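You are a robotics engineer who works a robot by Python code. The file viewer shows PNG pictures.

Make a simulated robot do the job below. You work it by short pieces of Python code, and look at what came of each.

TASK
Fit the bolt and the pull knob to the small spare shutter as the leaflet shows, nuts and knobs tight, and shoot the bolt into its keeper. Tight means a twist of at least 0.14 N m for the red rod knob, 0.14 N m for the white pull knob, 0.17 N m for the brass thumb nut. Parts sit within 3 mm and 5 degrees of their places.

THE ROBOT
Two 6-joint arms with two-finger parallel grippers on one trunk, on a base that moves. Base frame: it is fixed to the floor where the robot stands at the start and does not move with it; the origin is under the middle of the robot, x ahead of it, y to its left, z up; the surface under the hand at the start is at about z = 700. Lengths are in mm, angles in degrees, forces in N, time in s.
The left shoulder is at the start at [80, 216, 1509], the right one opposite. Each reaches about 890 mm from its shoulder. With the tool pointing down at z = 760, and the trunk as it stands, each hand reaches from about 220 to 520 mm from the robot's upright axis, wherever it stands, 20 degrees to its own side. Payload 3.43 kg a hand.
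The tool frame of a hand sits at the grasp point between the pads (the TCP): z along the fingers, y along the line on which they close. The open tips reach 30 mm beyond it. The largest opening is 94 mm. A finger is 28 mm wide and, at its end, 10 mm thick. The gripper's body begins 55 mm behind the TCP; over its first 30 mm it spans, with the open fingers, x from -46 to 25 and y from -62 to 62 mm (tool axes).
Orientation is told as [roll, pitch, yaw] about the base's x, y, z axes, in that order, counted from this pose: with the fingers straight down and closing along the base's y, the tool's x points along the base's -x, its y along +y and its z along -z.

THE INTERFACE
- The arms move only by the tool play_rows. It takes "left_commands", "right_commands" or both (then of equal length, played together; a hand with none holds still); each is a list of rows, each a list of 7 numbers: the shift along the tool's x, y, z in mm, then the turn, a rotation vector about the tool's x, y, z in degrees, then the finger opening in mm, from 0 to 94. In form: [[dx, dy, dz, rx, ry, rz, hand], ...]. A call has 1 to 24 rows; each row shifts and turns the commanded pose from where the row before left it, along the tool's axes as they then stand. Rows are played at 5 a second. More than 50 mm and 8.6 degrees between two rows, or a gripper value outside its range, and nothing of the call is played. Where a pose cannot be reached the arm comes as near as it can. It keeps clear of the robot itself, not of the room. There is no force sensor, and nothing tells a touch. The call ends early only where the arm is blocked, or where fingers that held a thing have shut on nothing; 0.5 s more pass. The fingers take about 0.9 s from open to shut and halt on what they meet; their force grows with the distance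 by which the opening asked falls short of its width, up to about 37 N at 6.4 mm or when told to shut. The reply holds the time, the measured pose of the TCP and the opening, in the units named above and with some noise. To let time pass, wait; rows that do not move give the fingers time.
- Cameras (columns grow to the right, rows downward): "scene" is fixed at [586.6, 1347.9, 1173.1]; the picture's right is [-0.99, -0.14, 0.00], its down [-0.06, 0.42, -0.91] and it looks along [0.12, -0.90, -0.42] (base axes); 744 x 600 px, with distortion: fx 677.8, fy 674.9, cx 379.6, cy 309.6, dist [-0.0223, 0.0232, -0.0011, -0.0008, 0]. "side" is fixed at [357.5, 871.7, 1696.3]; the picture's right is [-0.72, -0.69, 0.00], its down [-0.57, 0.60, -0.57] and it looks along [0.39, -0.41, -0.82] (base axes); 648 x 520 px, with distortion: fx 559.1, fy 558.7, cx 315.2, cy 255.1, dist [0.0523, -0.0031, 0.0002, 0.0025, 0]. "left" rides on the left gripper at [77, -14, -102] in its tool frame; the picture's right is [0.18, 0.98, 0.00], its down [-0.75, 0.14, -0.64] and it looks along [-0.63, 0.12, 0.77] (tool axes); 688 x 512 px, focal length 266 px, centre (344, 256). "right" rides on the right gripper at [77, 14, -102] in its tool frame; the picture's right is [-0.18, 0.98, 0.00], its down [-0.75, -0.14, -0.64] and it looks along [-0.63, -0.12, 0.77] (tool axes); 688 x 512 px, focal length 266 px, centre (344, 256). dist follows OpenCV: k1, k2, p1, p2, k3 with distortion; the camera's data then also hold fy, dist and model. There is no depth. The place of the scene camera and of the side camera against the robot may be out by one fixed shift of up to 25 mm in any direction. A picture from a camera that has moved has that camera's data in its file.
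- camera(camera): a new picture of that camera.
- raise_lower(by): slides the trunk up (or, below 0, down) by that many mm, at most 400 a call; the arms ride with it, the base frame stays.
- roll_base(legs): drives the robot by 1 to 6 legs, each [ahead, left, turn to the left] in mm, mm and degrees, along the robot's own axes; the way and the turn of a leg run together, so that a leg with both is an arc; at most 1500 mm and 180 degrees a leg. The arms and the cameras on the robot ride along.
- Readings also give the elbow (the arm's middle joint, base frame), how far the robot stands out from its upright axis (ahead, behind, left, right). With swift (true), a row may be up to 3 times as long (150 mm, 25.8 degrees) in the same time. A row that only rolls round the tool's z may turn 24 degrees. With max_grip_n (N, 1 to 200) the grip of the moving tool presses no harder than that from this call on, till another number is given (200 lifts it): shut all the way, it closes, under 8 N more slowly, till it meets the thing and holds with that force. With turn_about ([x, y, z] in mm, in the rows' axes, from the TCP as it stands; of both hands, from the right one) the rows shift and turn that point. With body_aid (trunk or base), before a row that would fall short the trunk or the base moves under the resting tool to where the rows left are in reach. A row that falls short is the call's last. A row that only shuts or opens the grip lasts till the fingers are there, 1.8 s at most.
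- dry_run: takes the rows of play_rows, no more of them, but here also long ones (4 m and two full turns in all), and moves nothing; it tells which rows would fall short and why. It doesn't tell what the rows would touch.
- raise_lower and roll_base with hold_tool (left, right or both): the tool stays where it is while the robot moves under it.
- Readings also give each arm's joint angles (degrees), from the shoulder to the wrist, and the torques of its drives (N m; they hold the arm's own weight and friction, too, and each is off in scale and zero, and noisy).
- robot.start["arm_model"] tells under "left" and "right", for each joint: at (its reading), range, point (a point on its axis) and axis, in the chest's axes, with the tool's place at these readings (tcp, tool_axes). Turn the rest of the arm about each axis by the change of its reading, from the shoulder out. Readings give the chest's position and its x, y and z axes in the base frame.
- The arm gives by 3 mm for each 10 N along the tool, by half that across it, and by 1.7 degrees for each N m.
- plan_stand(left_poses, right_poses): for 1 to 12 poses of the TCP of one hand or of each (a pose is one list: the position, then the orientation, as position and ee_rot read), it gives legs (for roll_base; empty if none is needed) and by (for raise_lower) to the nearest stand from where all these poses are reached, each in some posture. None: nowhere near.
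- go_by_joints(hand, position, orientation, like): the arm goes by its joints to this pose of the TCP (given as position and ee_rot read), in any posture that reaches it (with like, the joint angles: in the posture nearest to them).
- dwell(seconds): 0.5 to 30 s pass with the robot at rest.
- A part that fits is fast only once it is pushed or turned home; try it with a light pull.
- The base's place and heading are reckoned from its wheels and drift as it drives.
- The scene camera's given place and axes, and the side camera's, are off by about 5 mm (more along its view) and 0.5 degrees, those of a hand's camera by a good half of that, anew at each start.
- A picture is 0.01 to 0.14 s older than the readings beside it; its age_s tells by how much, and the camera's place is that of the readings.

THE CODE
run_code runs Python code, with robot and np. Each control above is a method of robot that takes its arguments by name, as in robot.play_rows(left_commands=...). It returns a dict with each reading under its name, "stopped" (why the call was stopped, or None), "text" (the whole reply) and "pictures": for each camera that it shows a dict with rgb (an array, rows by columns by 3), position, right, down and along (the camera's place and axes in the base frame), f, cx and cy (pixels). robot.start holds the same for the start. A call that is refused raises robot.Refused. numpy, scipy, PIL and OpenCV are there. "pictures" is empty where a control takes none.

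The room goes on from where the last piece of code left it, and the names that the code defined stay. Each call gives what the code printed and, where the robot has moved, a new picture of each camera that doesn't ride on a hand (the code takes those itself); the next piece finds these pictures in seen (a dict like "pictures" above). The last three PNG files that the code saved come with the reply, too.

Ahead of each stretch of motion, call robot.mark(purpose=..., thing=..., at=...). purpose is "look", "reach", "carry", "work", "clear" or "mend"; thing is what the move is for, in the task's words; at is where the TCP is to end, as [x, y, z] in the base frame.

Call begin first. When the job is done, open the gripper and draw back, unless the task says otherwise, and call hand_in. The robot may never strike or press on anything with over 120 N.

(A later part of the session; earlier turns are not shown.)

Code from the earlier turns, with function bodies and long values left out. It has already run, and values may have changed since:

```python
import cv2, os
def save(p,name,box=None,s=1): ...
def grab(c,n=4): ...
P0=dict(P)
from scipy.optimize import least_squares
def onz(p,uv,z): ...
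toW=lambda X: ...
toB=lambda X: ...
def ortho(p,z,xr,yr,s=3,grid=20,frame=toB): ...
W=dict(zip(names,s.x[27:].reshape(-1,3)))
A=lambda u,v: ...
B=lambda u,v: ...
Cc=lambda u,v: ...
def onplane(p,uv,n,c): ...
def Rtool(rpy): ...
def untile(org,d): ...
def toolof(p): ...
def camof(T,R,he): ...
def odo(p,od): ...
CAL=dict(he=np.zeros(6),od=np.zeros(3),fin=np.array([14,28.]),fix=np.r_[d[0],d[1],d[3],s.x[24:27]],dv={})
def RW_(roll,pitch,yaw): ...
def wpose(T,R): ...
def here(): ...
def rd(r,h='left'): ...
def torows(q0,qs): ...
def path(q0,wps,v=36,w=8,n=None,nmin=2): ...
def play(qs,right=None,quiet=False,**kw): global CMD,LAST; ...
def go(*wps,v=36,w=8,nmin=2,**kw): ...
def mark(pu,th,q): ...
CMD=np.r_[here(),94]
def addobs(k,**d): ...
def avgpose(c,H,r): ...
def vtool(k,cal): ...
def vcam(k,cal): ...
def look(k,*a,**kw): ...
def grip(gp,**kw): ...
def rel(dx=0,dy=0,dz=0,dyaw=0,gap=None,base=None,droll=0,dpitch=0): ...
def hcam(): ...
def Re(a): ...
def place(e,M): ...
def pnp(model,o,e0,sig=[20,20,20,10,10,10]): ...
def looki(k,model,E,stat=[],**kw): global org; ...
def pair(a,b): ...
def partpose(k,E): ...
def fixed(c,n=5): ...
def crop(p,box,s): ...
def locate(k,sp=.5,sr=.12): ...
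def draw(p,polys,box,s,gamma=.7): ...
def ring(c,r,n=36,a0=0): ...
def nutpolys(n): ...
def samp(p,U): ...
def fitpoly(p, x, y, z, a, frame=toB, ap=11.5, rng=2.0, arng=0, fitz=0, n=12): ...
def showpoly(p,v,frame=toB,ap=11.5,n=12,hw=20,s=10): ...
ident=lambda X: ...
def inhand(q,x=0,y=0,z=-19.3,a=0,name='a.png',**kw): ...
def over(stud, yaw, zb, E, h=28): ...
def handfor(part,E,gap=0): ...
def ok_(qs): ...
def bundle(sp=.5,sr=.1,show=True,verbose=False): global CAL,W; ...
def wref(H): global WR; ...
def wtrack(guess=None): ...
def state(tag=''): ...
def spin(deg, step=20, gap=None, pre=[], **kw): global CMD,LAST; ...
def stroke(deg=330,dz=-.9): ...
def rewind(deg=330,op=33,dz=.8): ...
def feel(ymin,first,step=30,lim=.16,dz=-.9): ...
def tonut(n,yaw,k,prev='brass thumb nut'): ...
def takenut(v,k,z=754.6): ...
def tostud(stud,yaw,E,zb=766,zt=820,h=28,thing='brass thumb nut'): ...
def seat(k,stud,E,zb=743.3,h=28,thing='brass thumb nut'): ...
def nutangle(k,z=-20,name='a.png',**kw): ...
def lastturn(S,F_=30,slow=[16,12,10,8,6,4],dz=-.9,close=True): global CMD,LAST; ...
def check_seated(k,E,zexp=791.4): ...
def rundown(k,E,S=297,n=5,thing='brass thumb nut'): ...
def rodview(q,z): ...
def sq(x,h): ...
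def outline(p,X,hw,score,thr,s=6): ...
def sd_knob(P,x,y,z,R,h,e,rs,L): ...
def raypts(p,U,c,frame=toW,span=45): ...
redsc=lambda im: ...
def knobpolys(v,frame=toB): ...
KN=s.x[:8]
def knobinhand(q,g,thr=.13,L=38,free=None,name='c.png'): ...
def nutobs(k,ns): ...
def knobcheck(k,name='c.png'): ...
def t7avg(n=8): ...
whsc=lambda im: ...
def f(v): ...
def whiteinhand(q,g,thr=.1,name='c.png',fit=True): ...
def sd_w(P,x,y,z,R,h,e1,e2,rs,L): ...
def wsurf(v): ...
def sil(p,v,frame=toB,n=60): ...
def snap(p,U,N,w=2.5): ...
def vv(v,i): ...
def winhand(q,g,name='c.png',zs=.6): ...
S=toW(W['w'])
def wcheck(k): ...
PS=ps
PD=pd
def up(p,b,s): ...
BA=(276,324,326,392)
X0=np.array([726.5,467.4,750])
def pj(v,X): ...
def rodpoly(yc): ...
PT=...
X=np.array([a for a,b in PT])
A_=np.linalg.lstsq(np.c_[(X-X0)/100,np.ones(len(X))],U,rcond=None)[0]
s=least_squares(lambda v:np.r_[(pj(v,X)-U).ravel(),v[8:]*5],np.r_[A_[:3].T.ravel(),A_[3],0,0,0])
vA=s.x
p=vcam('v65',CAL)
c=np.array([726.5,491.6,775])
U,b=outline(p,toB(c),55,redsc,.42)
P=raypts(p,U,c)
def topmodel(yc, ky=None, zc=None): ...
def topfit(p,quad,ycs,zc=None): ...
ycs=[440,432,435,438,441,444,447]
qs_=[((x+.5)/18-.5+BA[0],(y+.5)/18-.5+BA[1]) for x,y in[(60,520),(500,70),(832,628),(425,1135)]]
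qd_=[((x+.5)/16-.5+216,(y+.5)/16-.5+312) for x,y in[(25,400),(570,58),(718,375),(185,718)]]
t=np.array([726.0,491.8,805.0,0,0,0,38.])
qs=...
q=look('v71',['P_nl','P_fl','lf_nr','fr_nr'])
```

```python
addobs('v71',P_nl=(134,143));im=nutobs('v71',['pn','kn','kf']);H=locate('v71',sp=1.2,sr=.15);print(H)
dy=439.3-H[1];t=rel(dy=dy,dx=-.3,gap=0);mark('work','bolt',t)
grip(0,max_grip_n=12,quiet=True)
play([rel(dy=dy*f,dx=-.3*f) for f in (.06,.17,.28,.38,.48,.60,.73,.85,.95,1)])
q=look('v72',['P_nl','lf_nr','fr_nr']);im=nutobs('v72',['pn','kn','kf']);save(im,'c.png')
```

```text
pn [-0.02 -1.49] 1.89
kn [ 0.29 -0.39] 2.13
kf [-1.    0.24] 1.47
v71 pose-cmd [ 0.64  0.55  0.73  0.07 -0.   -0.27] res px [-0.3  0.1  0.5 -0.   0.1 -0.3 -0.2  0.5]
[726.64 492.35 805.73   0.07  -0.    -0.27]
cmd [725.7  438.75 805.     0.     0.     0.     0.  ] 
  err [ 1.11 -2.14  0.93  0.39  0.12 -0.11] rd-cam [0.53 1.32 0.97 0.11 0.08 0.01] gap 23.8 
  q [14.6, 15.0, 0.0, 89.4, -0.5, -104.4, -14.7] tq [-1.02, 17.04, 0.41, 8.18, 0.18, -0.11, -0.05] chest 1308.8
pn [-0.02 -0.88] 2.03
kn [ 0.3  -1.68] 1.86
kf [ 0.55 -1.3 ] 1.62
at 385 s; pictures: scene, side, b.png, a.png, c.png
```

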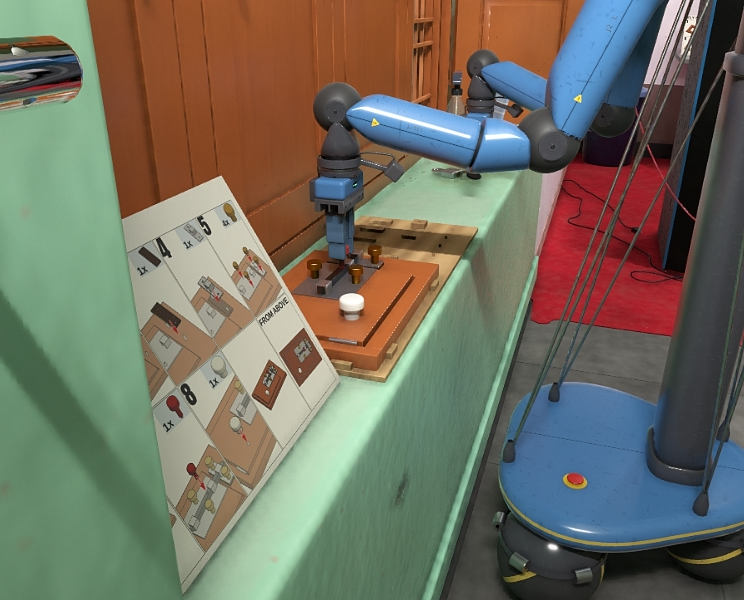

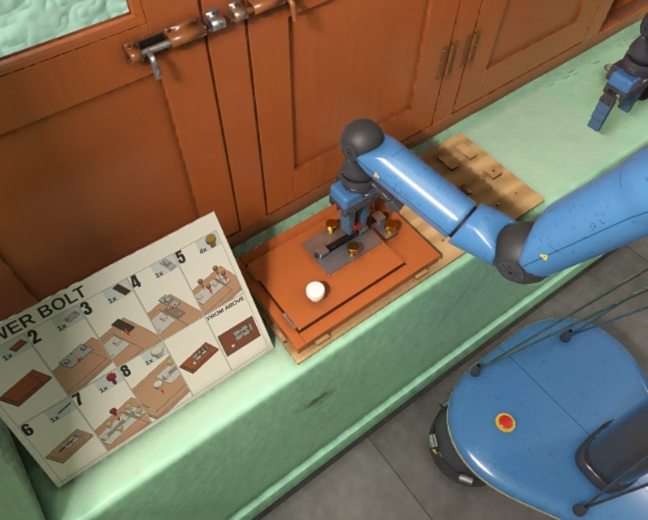

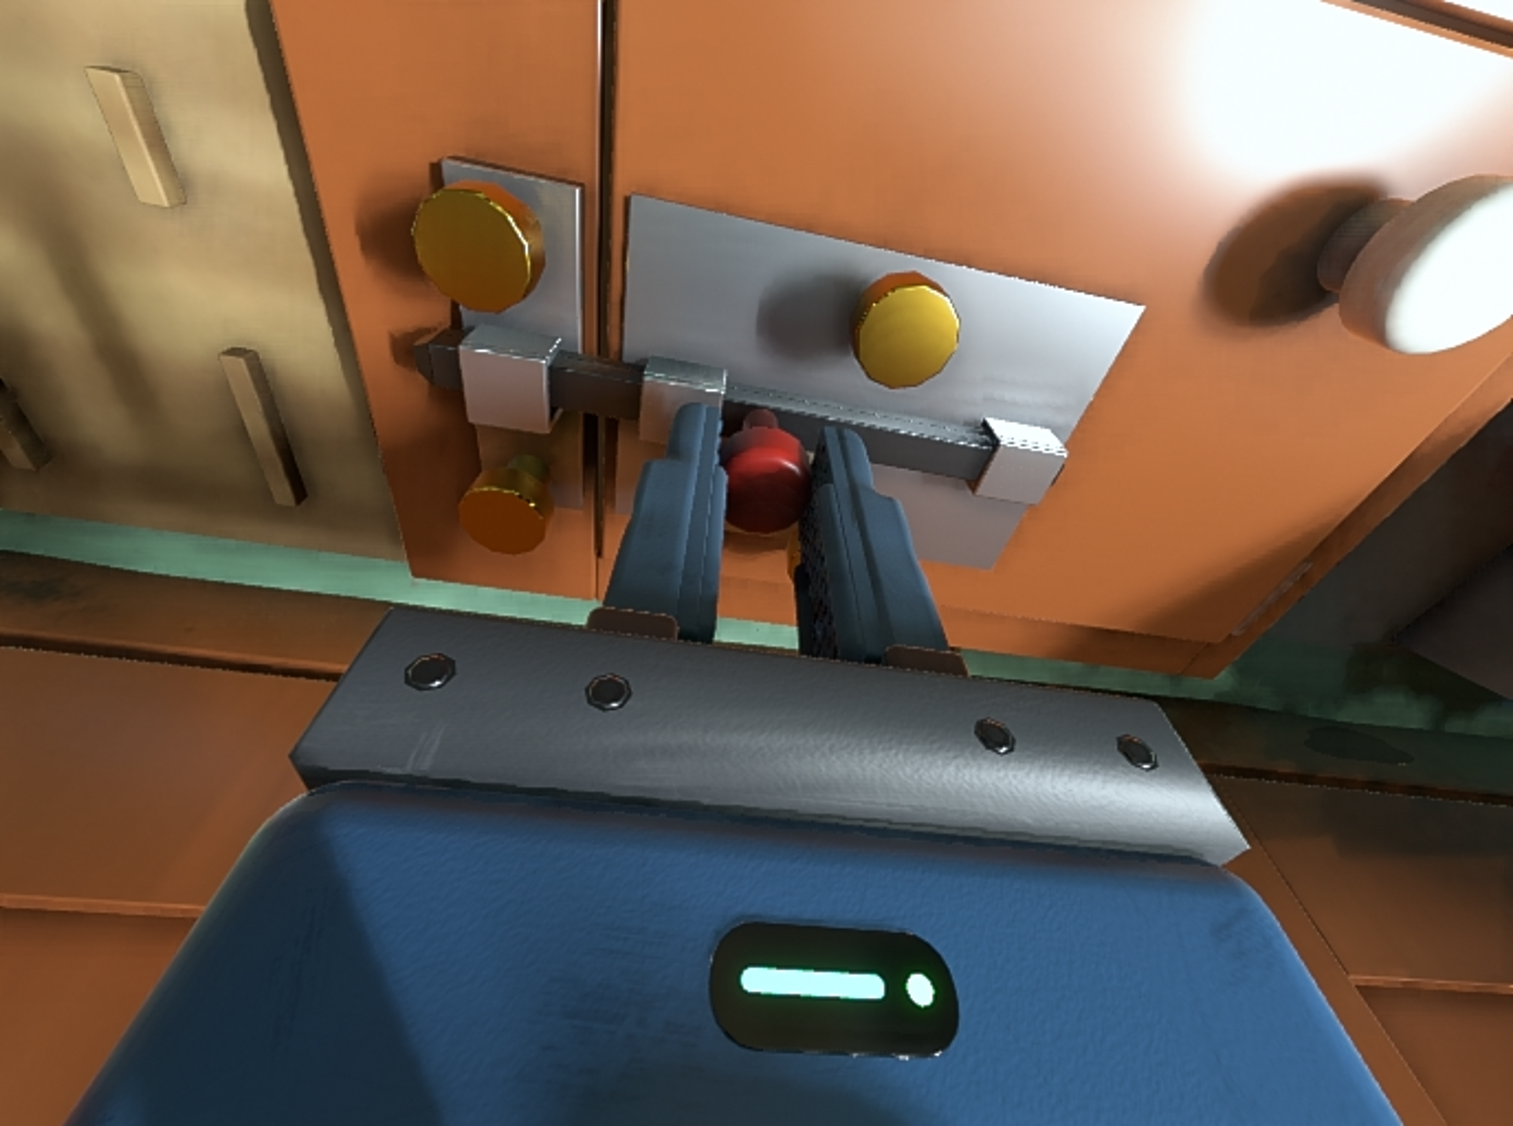

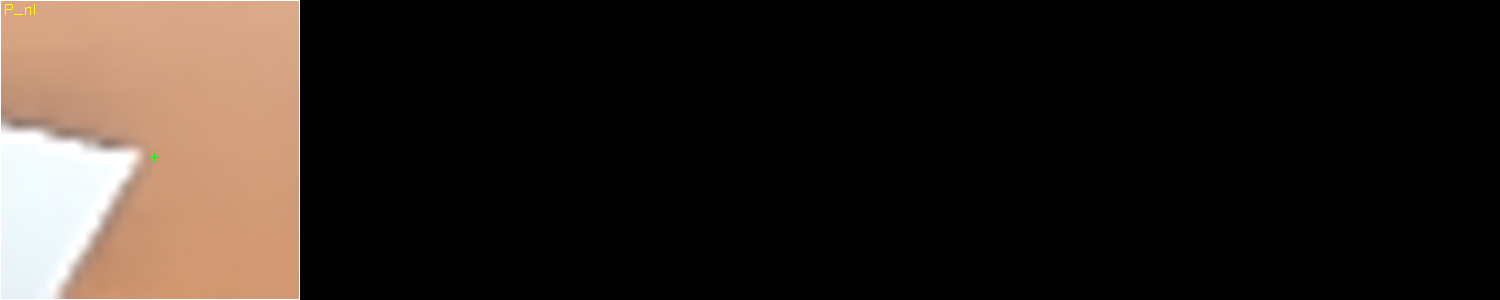

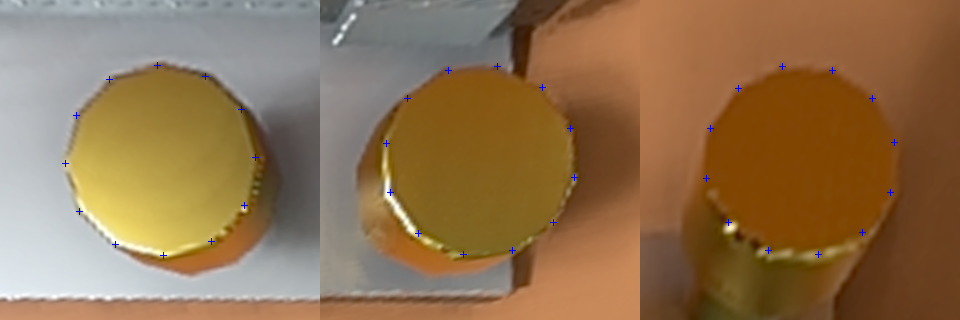

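```python
addobs('v72',P_nl=(147,150));H=locate('v72',sp=1.2,sr=.15);q=vcam('v72',CAL);print(H,'knob axis at rod',place(H,[0,0,-52]))
print('tip',toW(onz(q,Cc(414,360),750)),'chamfer',toW(onz(q,Cc(430,343),753.2)),toW(onz(q,Cc(437,386),753.2)))
save(np.vstack([ortho(q,753.2,(700,752),(330,550),7,10),ortho(q,741,(665,790),(330,550),7,10)]),'a.png')
ps=fixed('scene',12);save(up(ps,(285,235,405,330),10),'c.png')
```

```text
v72 pose-cmd [ 1.09  0.12  0.08  0.32  0.06 -0.19] res px [-0.1  0.   0.2 -0.1 -0.1  0.1 -0.   0. ]
[726.79 438.87 805.08   0.32   0.06  -0.19] knob axis at rod [726.73 439.16 753.08]
tip [725.78 343.49 750.  ] chamfer [718.81 350.01 753.2 ] [730.66 349.94 753.2 ]
at 385 s; pictures: a.png, c.png
```

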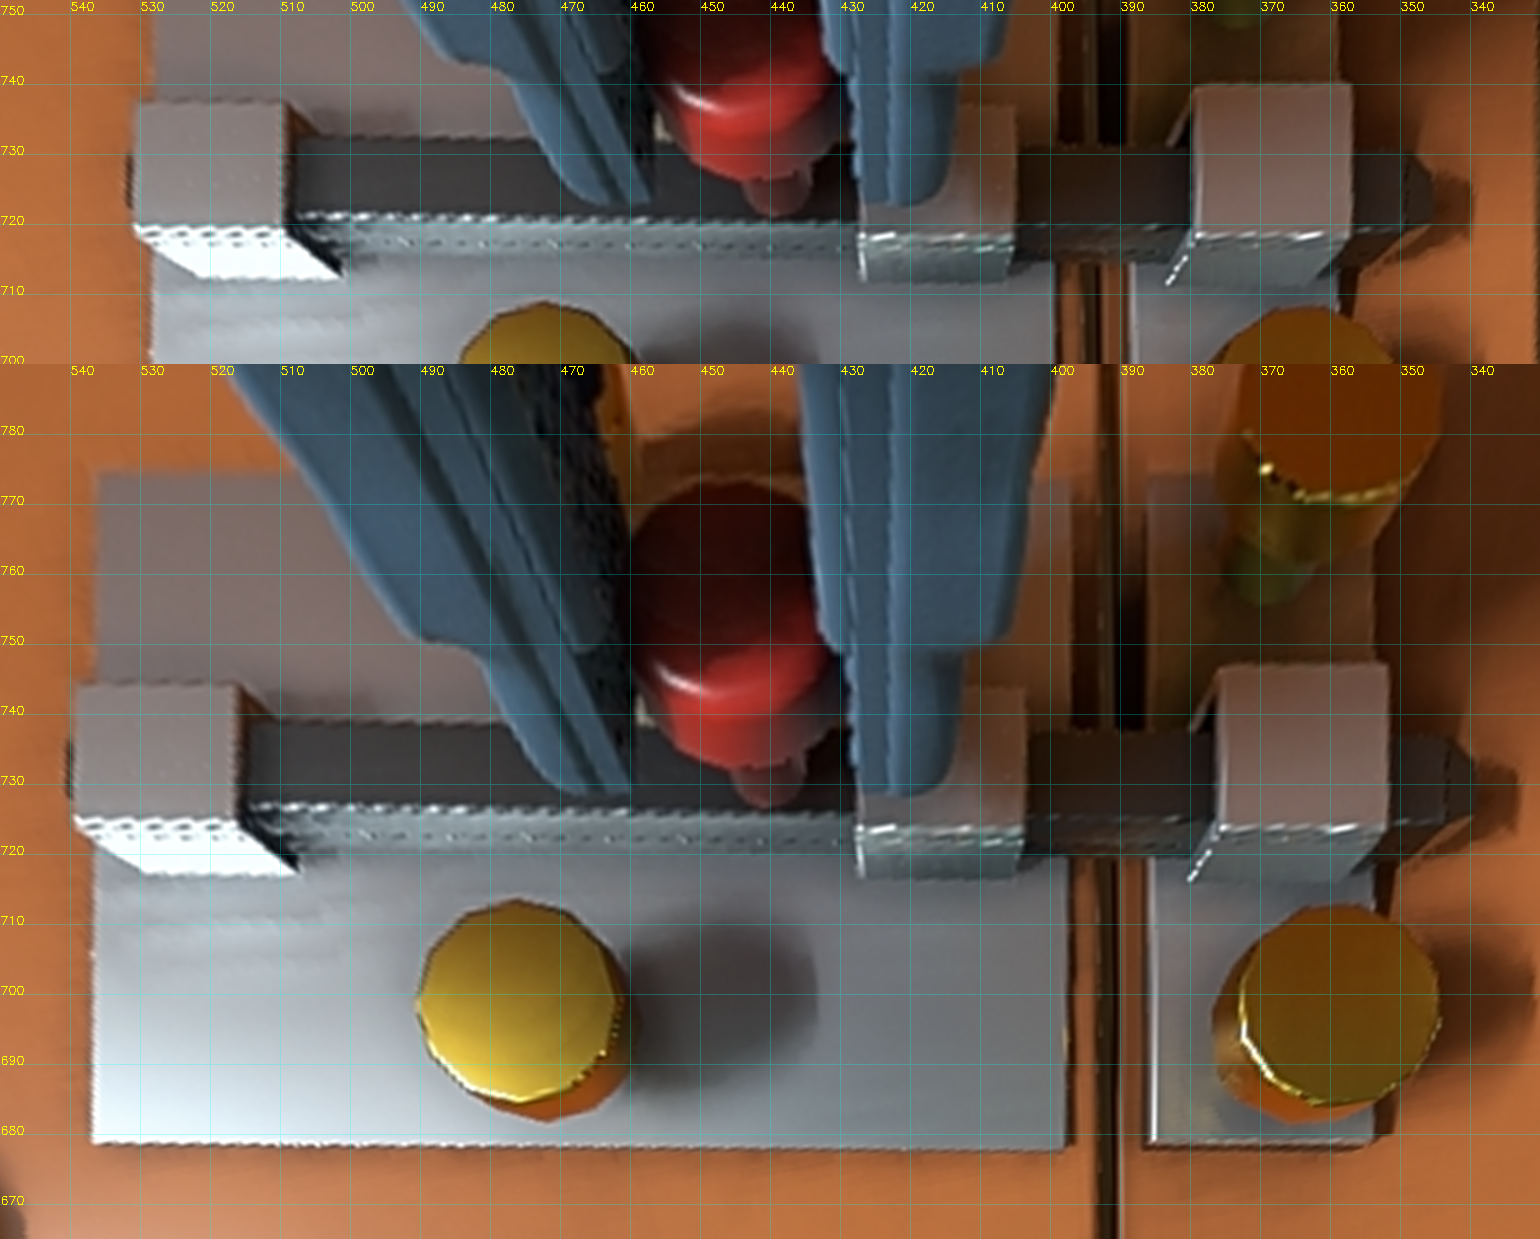

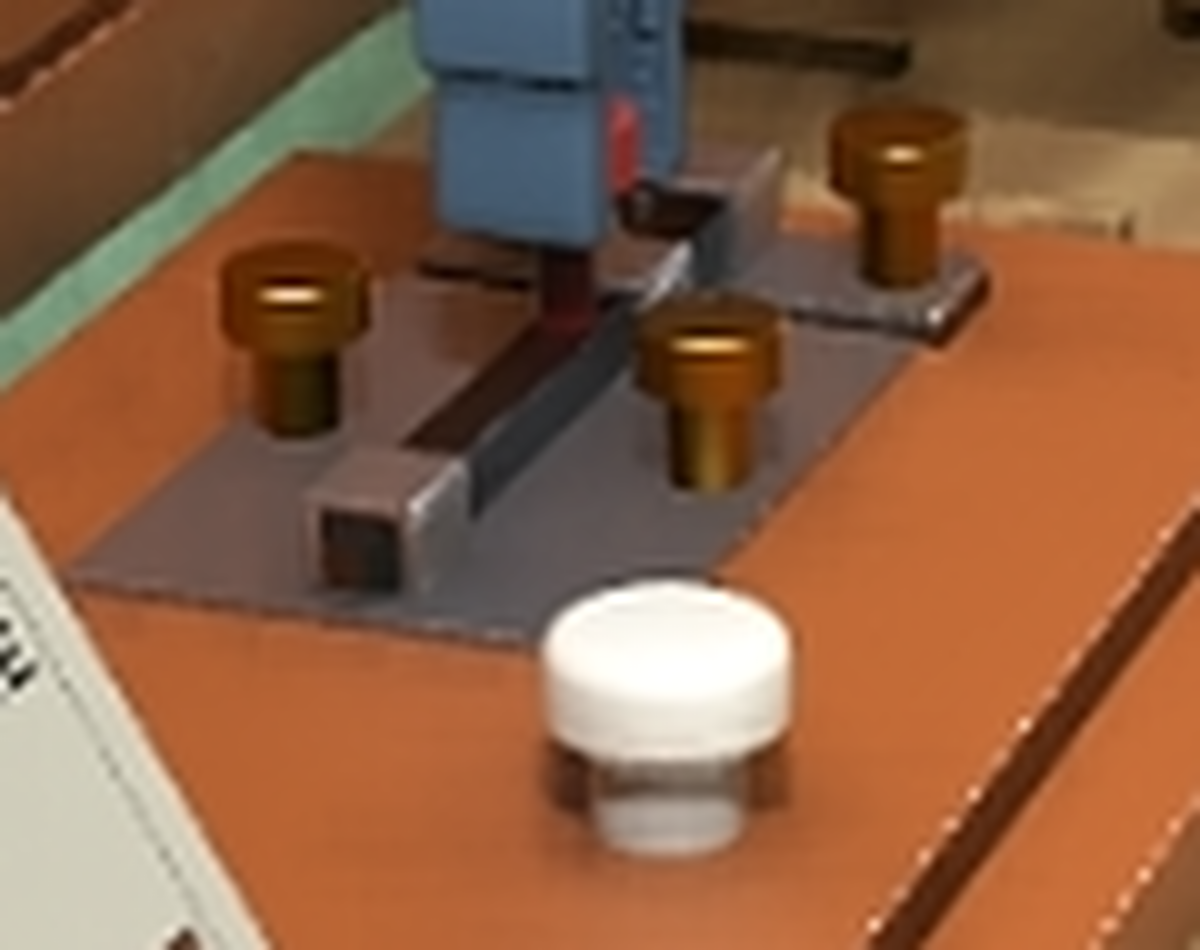

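```python
c0_=CMD.copy();ch=None
for t in ([620,415,880,0,-14,0,60.],[630,420,855,0,-8,0,60.],[610,420,832,0,0,0,60.]):
    t=np.array(t);qs=path(rel(gap=38),[rel(dz=17,gap=42),rel(dz=31,dx=-10,dy=-2,dpitch=t[4]*.12,gap=46),t],v=26)
    try: ok_(qs);ch=t;break
    except AssertionError as e: print(t,e)
assert ch is not None
mark('clear','bolt',ch)
grip(38,quiet=True);play(qs)
q=look('v73',['P_nl','P_fl','lf_nr','fr_nr'])
ps=fixed('scene',12);pd=fixed('side',12)
save(np.hstack([up(ps,(275,225,425,345),7),up(pd,(275,190,415,310),7)]),'c.png')
```

```text
cmd [620. 415. 880.   0. -14.   0.  60.] 
  err [ 1.68 -1.55  1.19 -0.06  0.06  0.02] rd-cam [-2.65  0.82  0.61  0.06 -0.06  0.08] gap 60.6 
  q [18.1, -5.8, 0.0, 127.7, 4.5, -108.7, -16.0] tq [-0.65, 9.35, 0.47, 7.65, 0.02, 0.13, 0.01] chest 1308.8
at 387 s; pictures: scene, side, b.png, a.png
```

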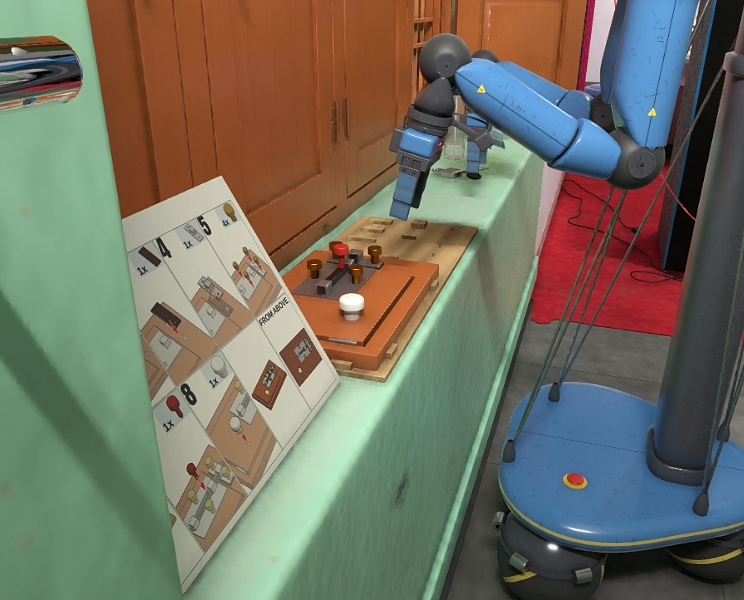

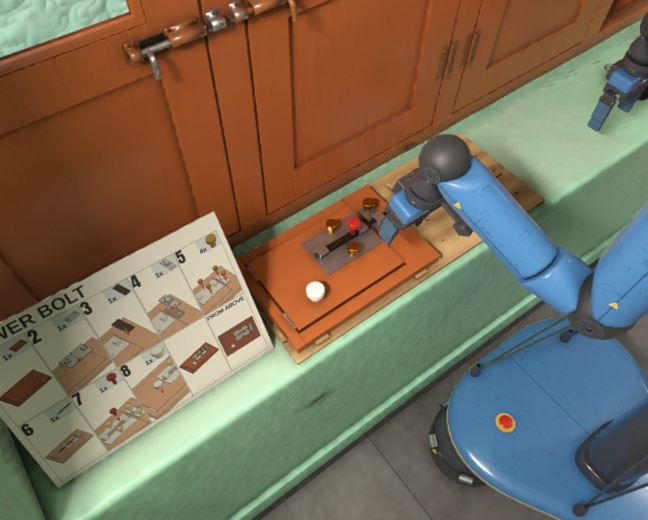

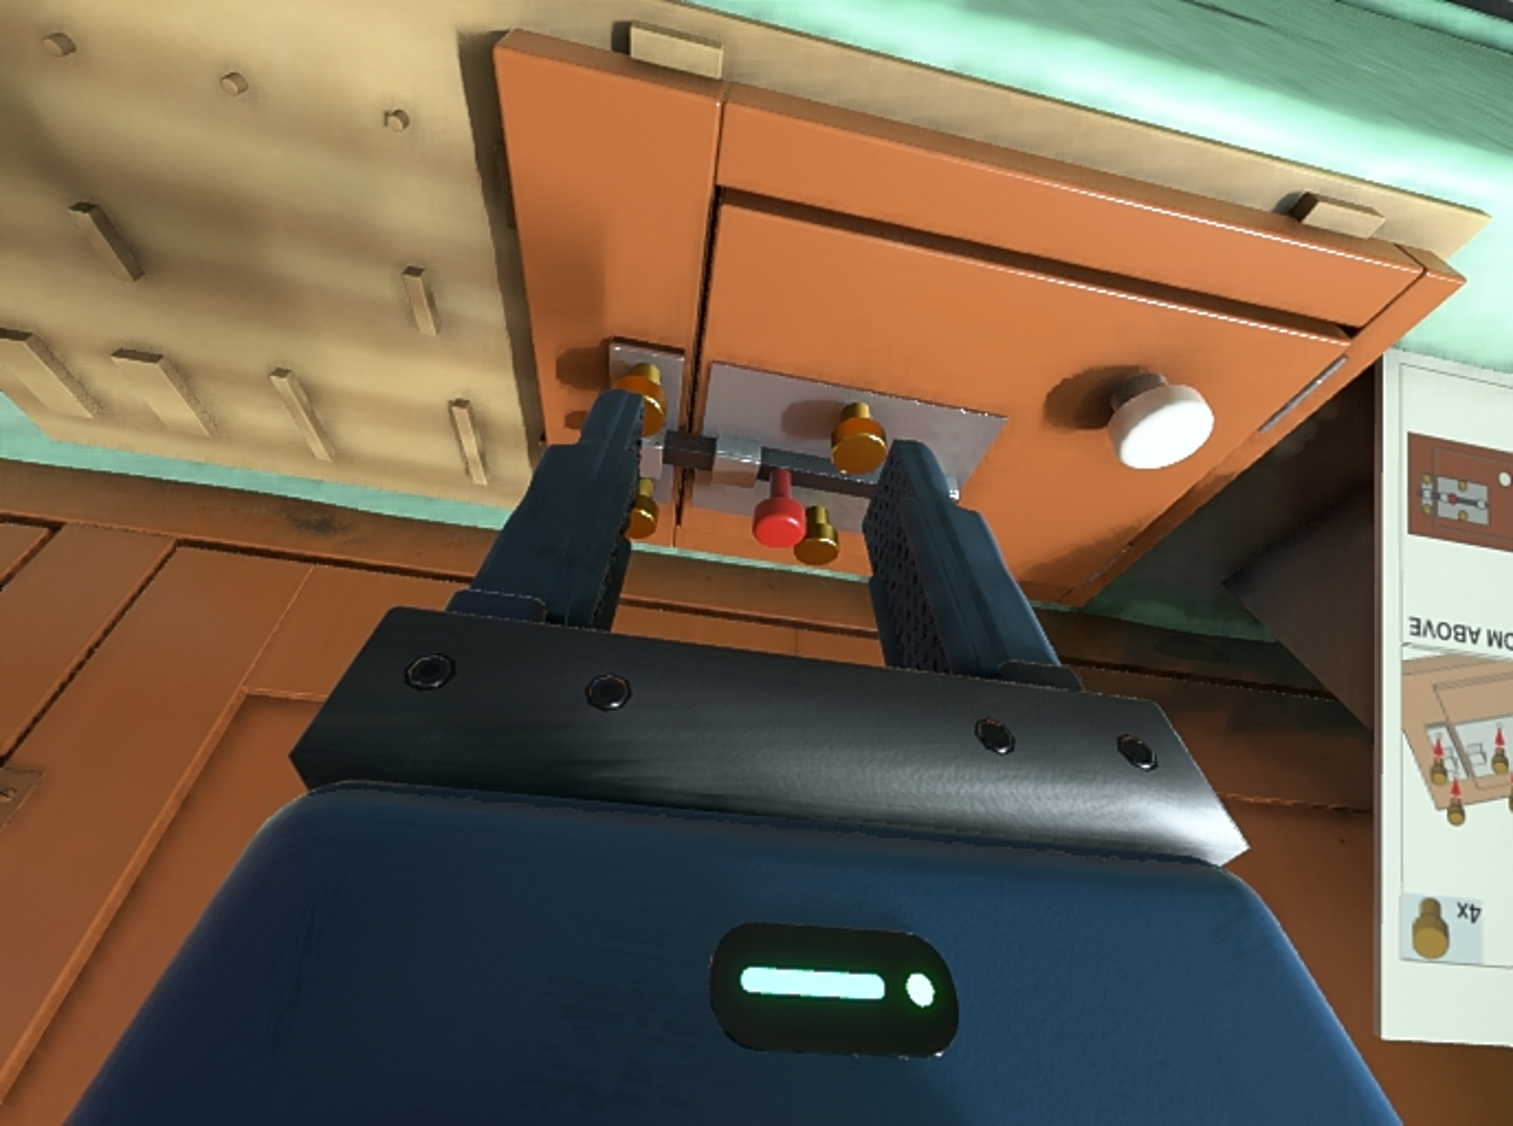

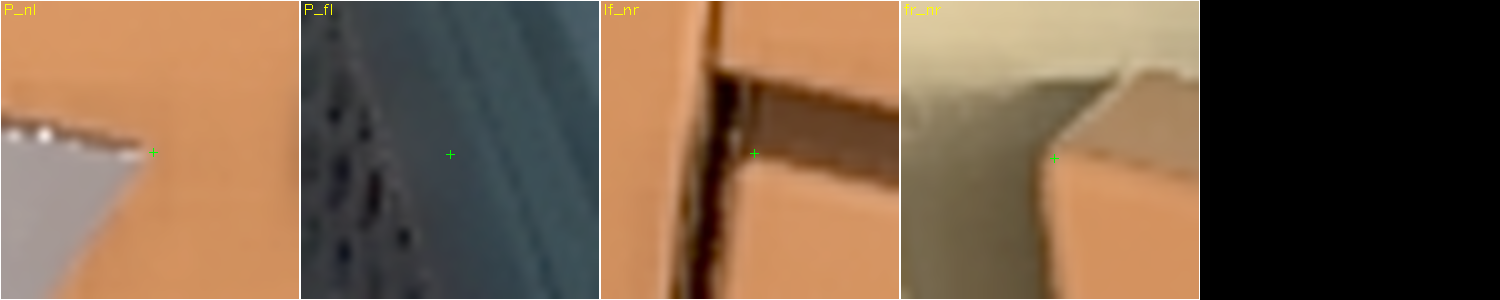

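```python
addobs('v73',P_nl=(152,152));nutobs('v73',['pn','pf']);locate('v73',sp=1.2,sr=.15);q=vcam('v73',CAL)
pl=knobpolys(np.r_[726.2,439.2,791.3,12,KN[4:7],38])+[toB(ring(toW(W['N'+n]),12)) for n in['pn','pf','kn','kf']]+[toB(ring([S[0],S[1],738],11.2))]
save(draw(q,pl,np.array([265,145,560,265]),6,.8),'a.png')
ps=fixed('scene',12);pr=grab('right',4)
save(np.hstack([crop(P0['scene'],(400,50,540,200),5),crop(ps,(400,50,540,200),5)]),'b.png')
save(pr,'c.png',s=1.5)
```

```text
pn [-0.98 -0.76] 1.47
pf [ 0.14 -1.03] 1.54
v73 pose-cmd [ 0.79 -0.16  0.83 -0.05  0.02  0.11] res px [-0.2 -0.2 -0.   0.5  0.4 -0.1]
at 387 s; pictures: a.png, b.png, c.png
```

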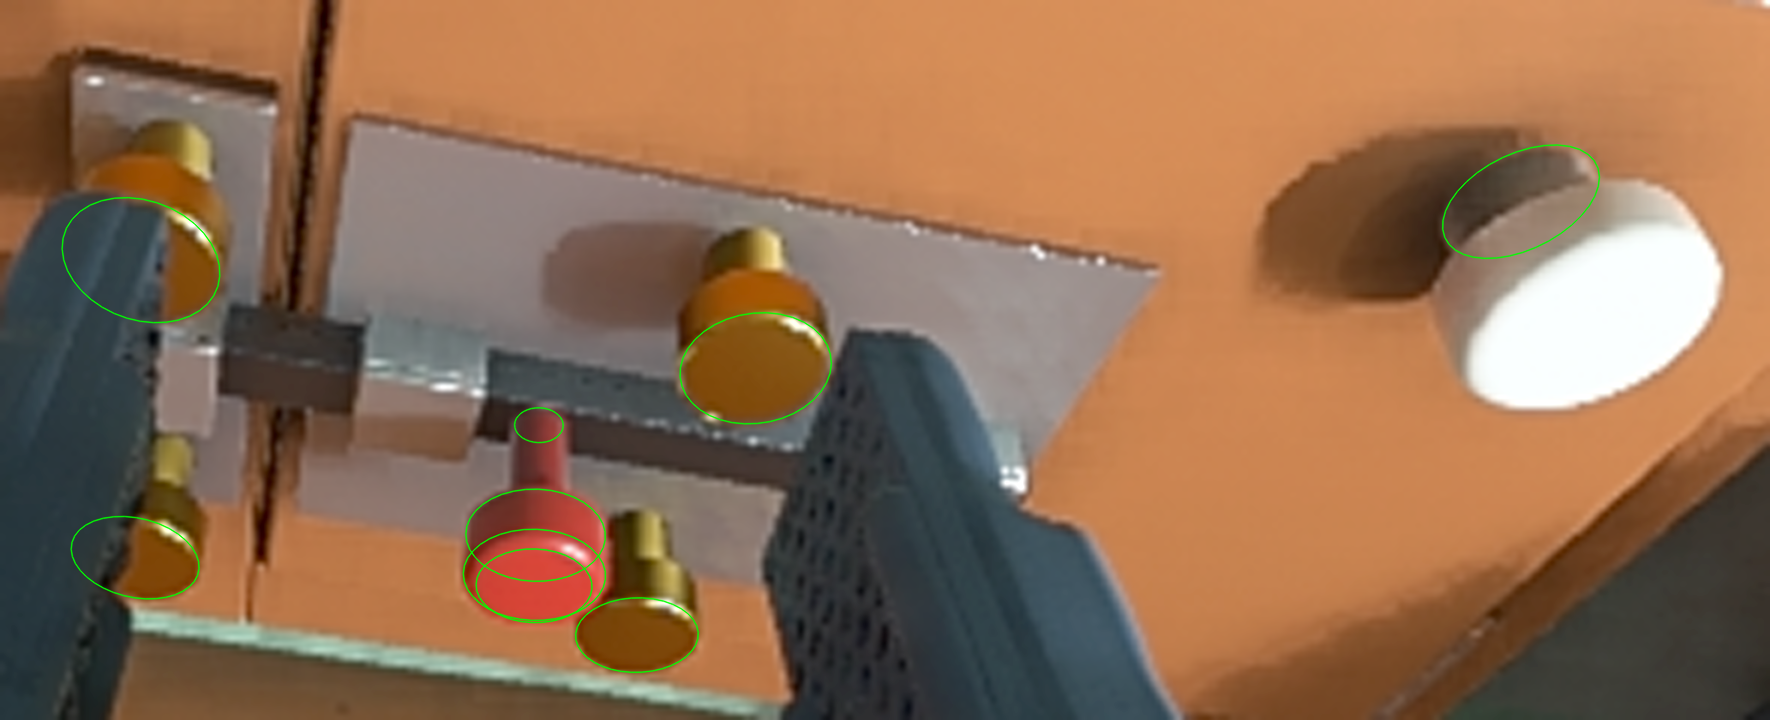

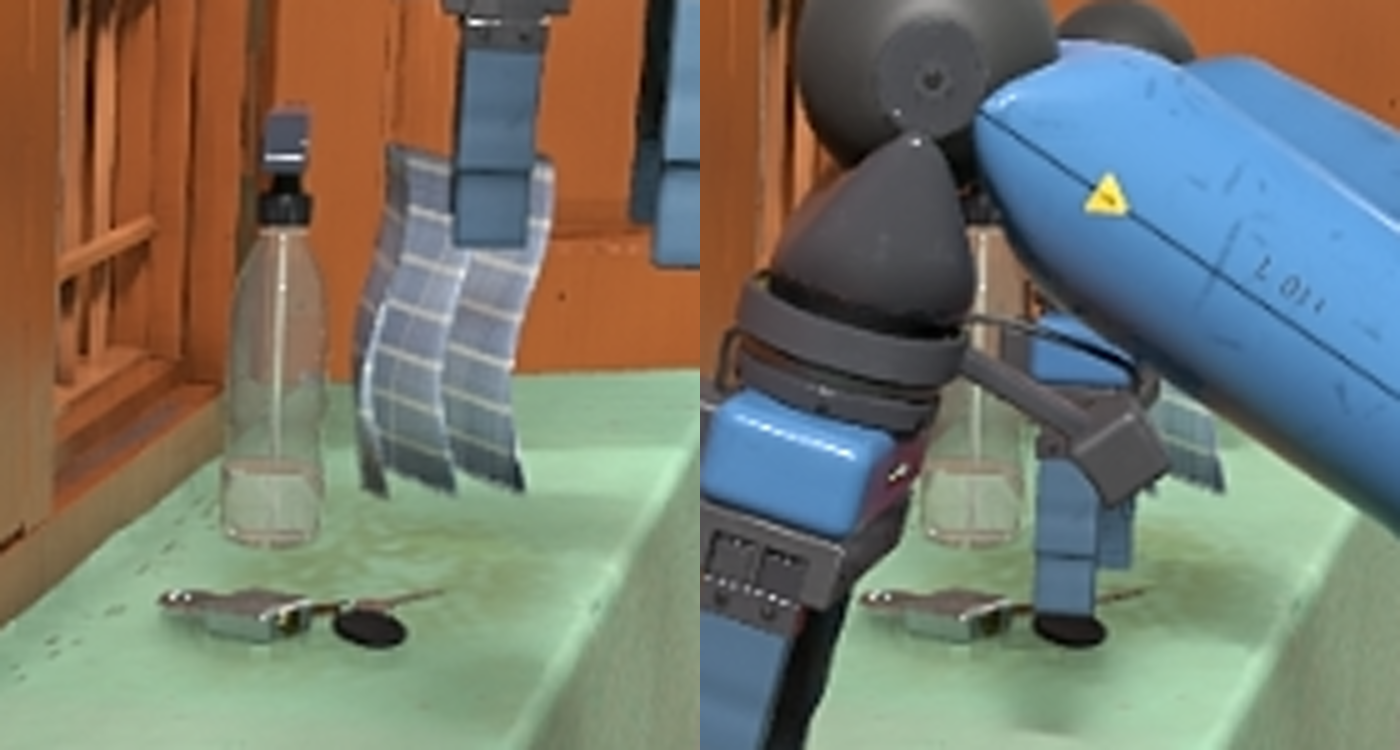

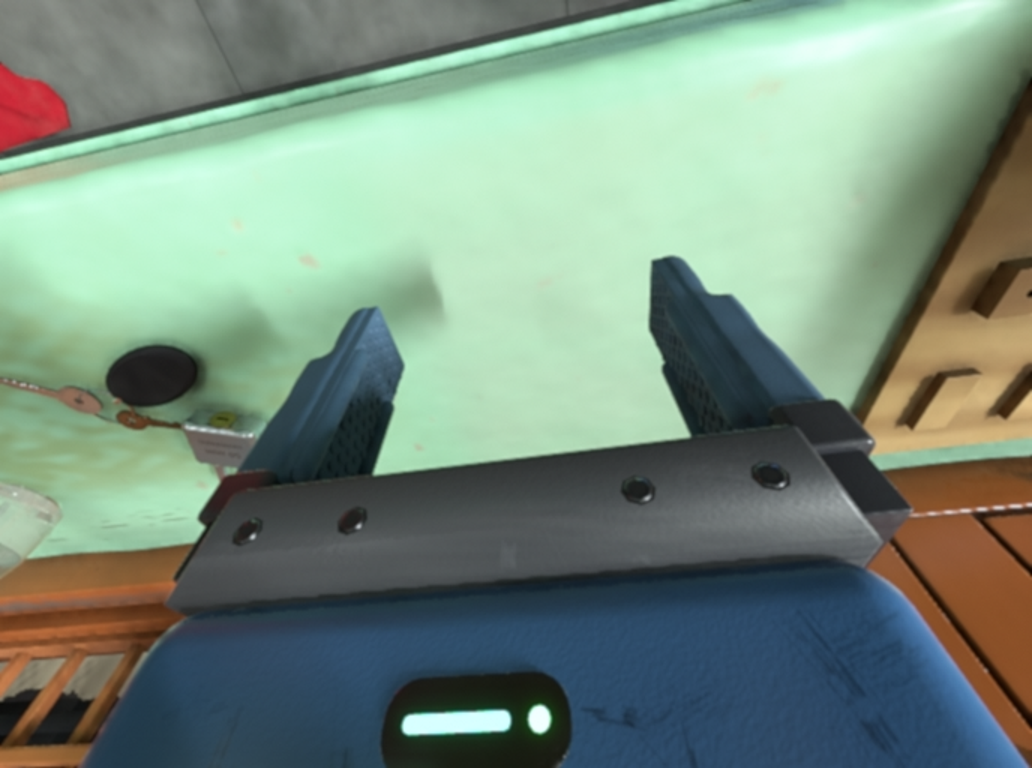

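Request:
hand_in()

```text
Handed in.
```

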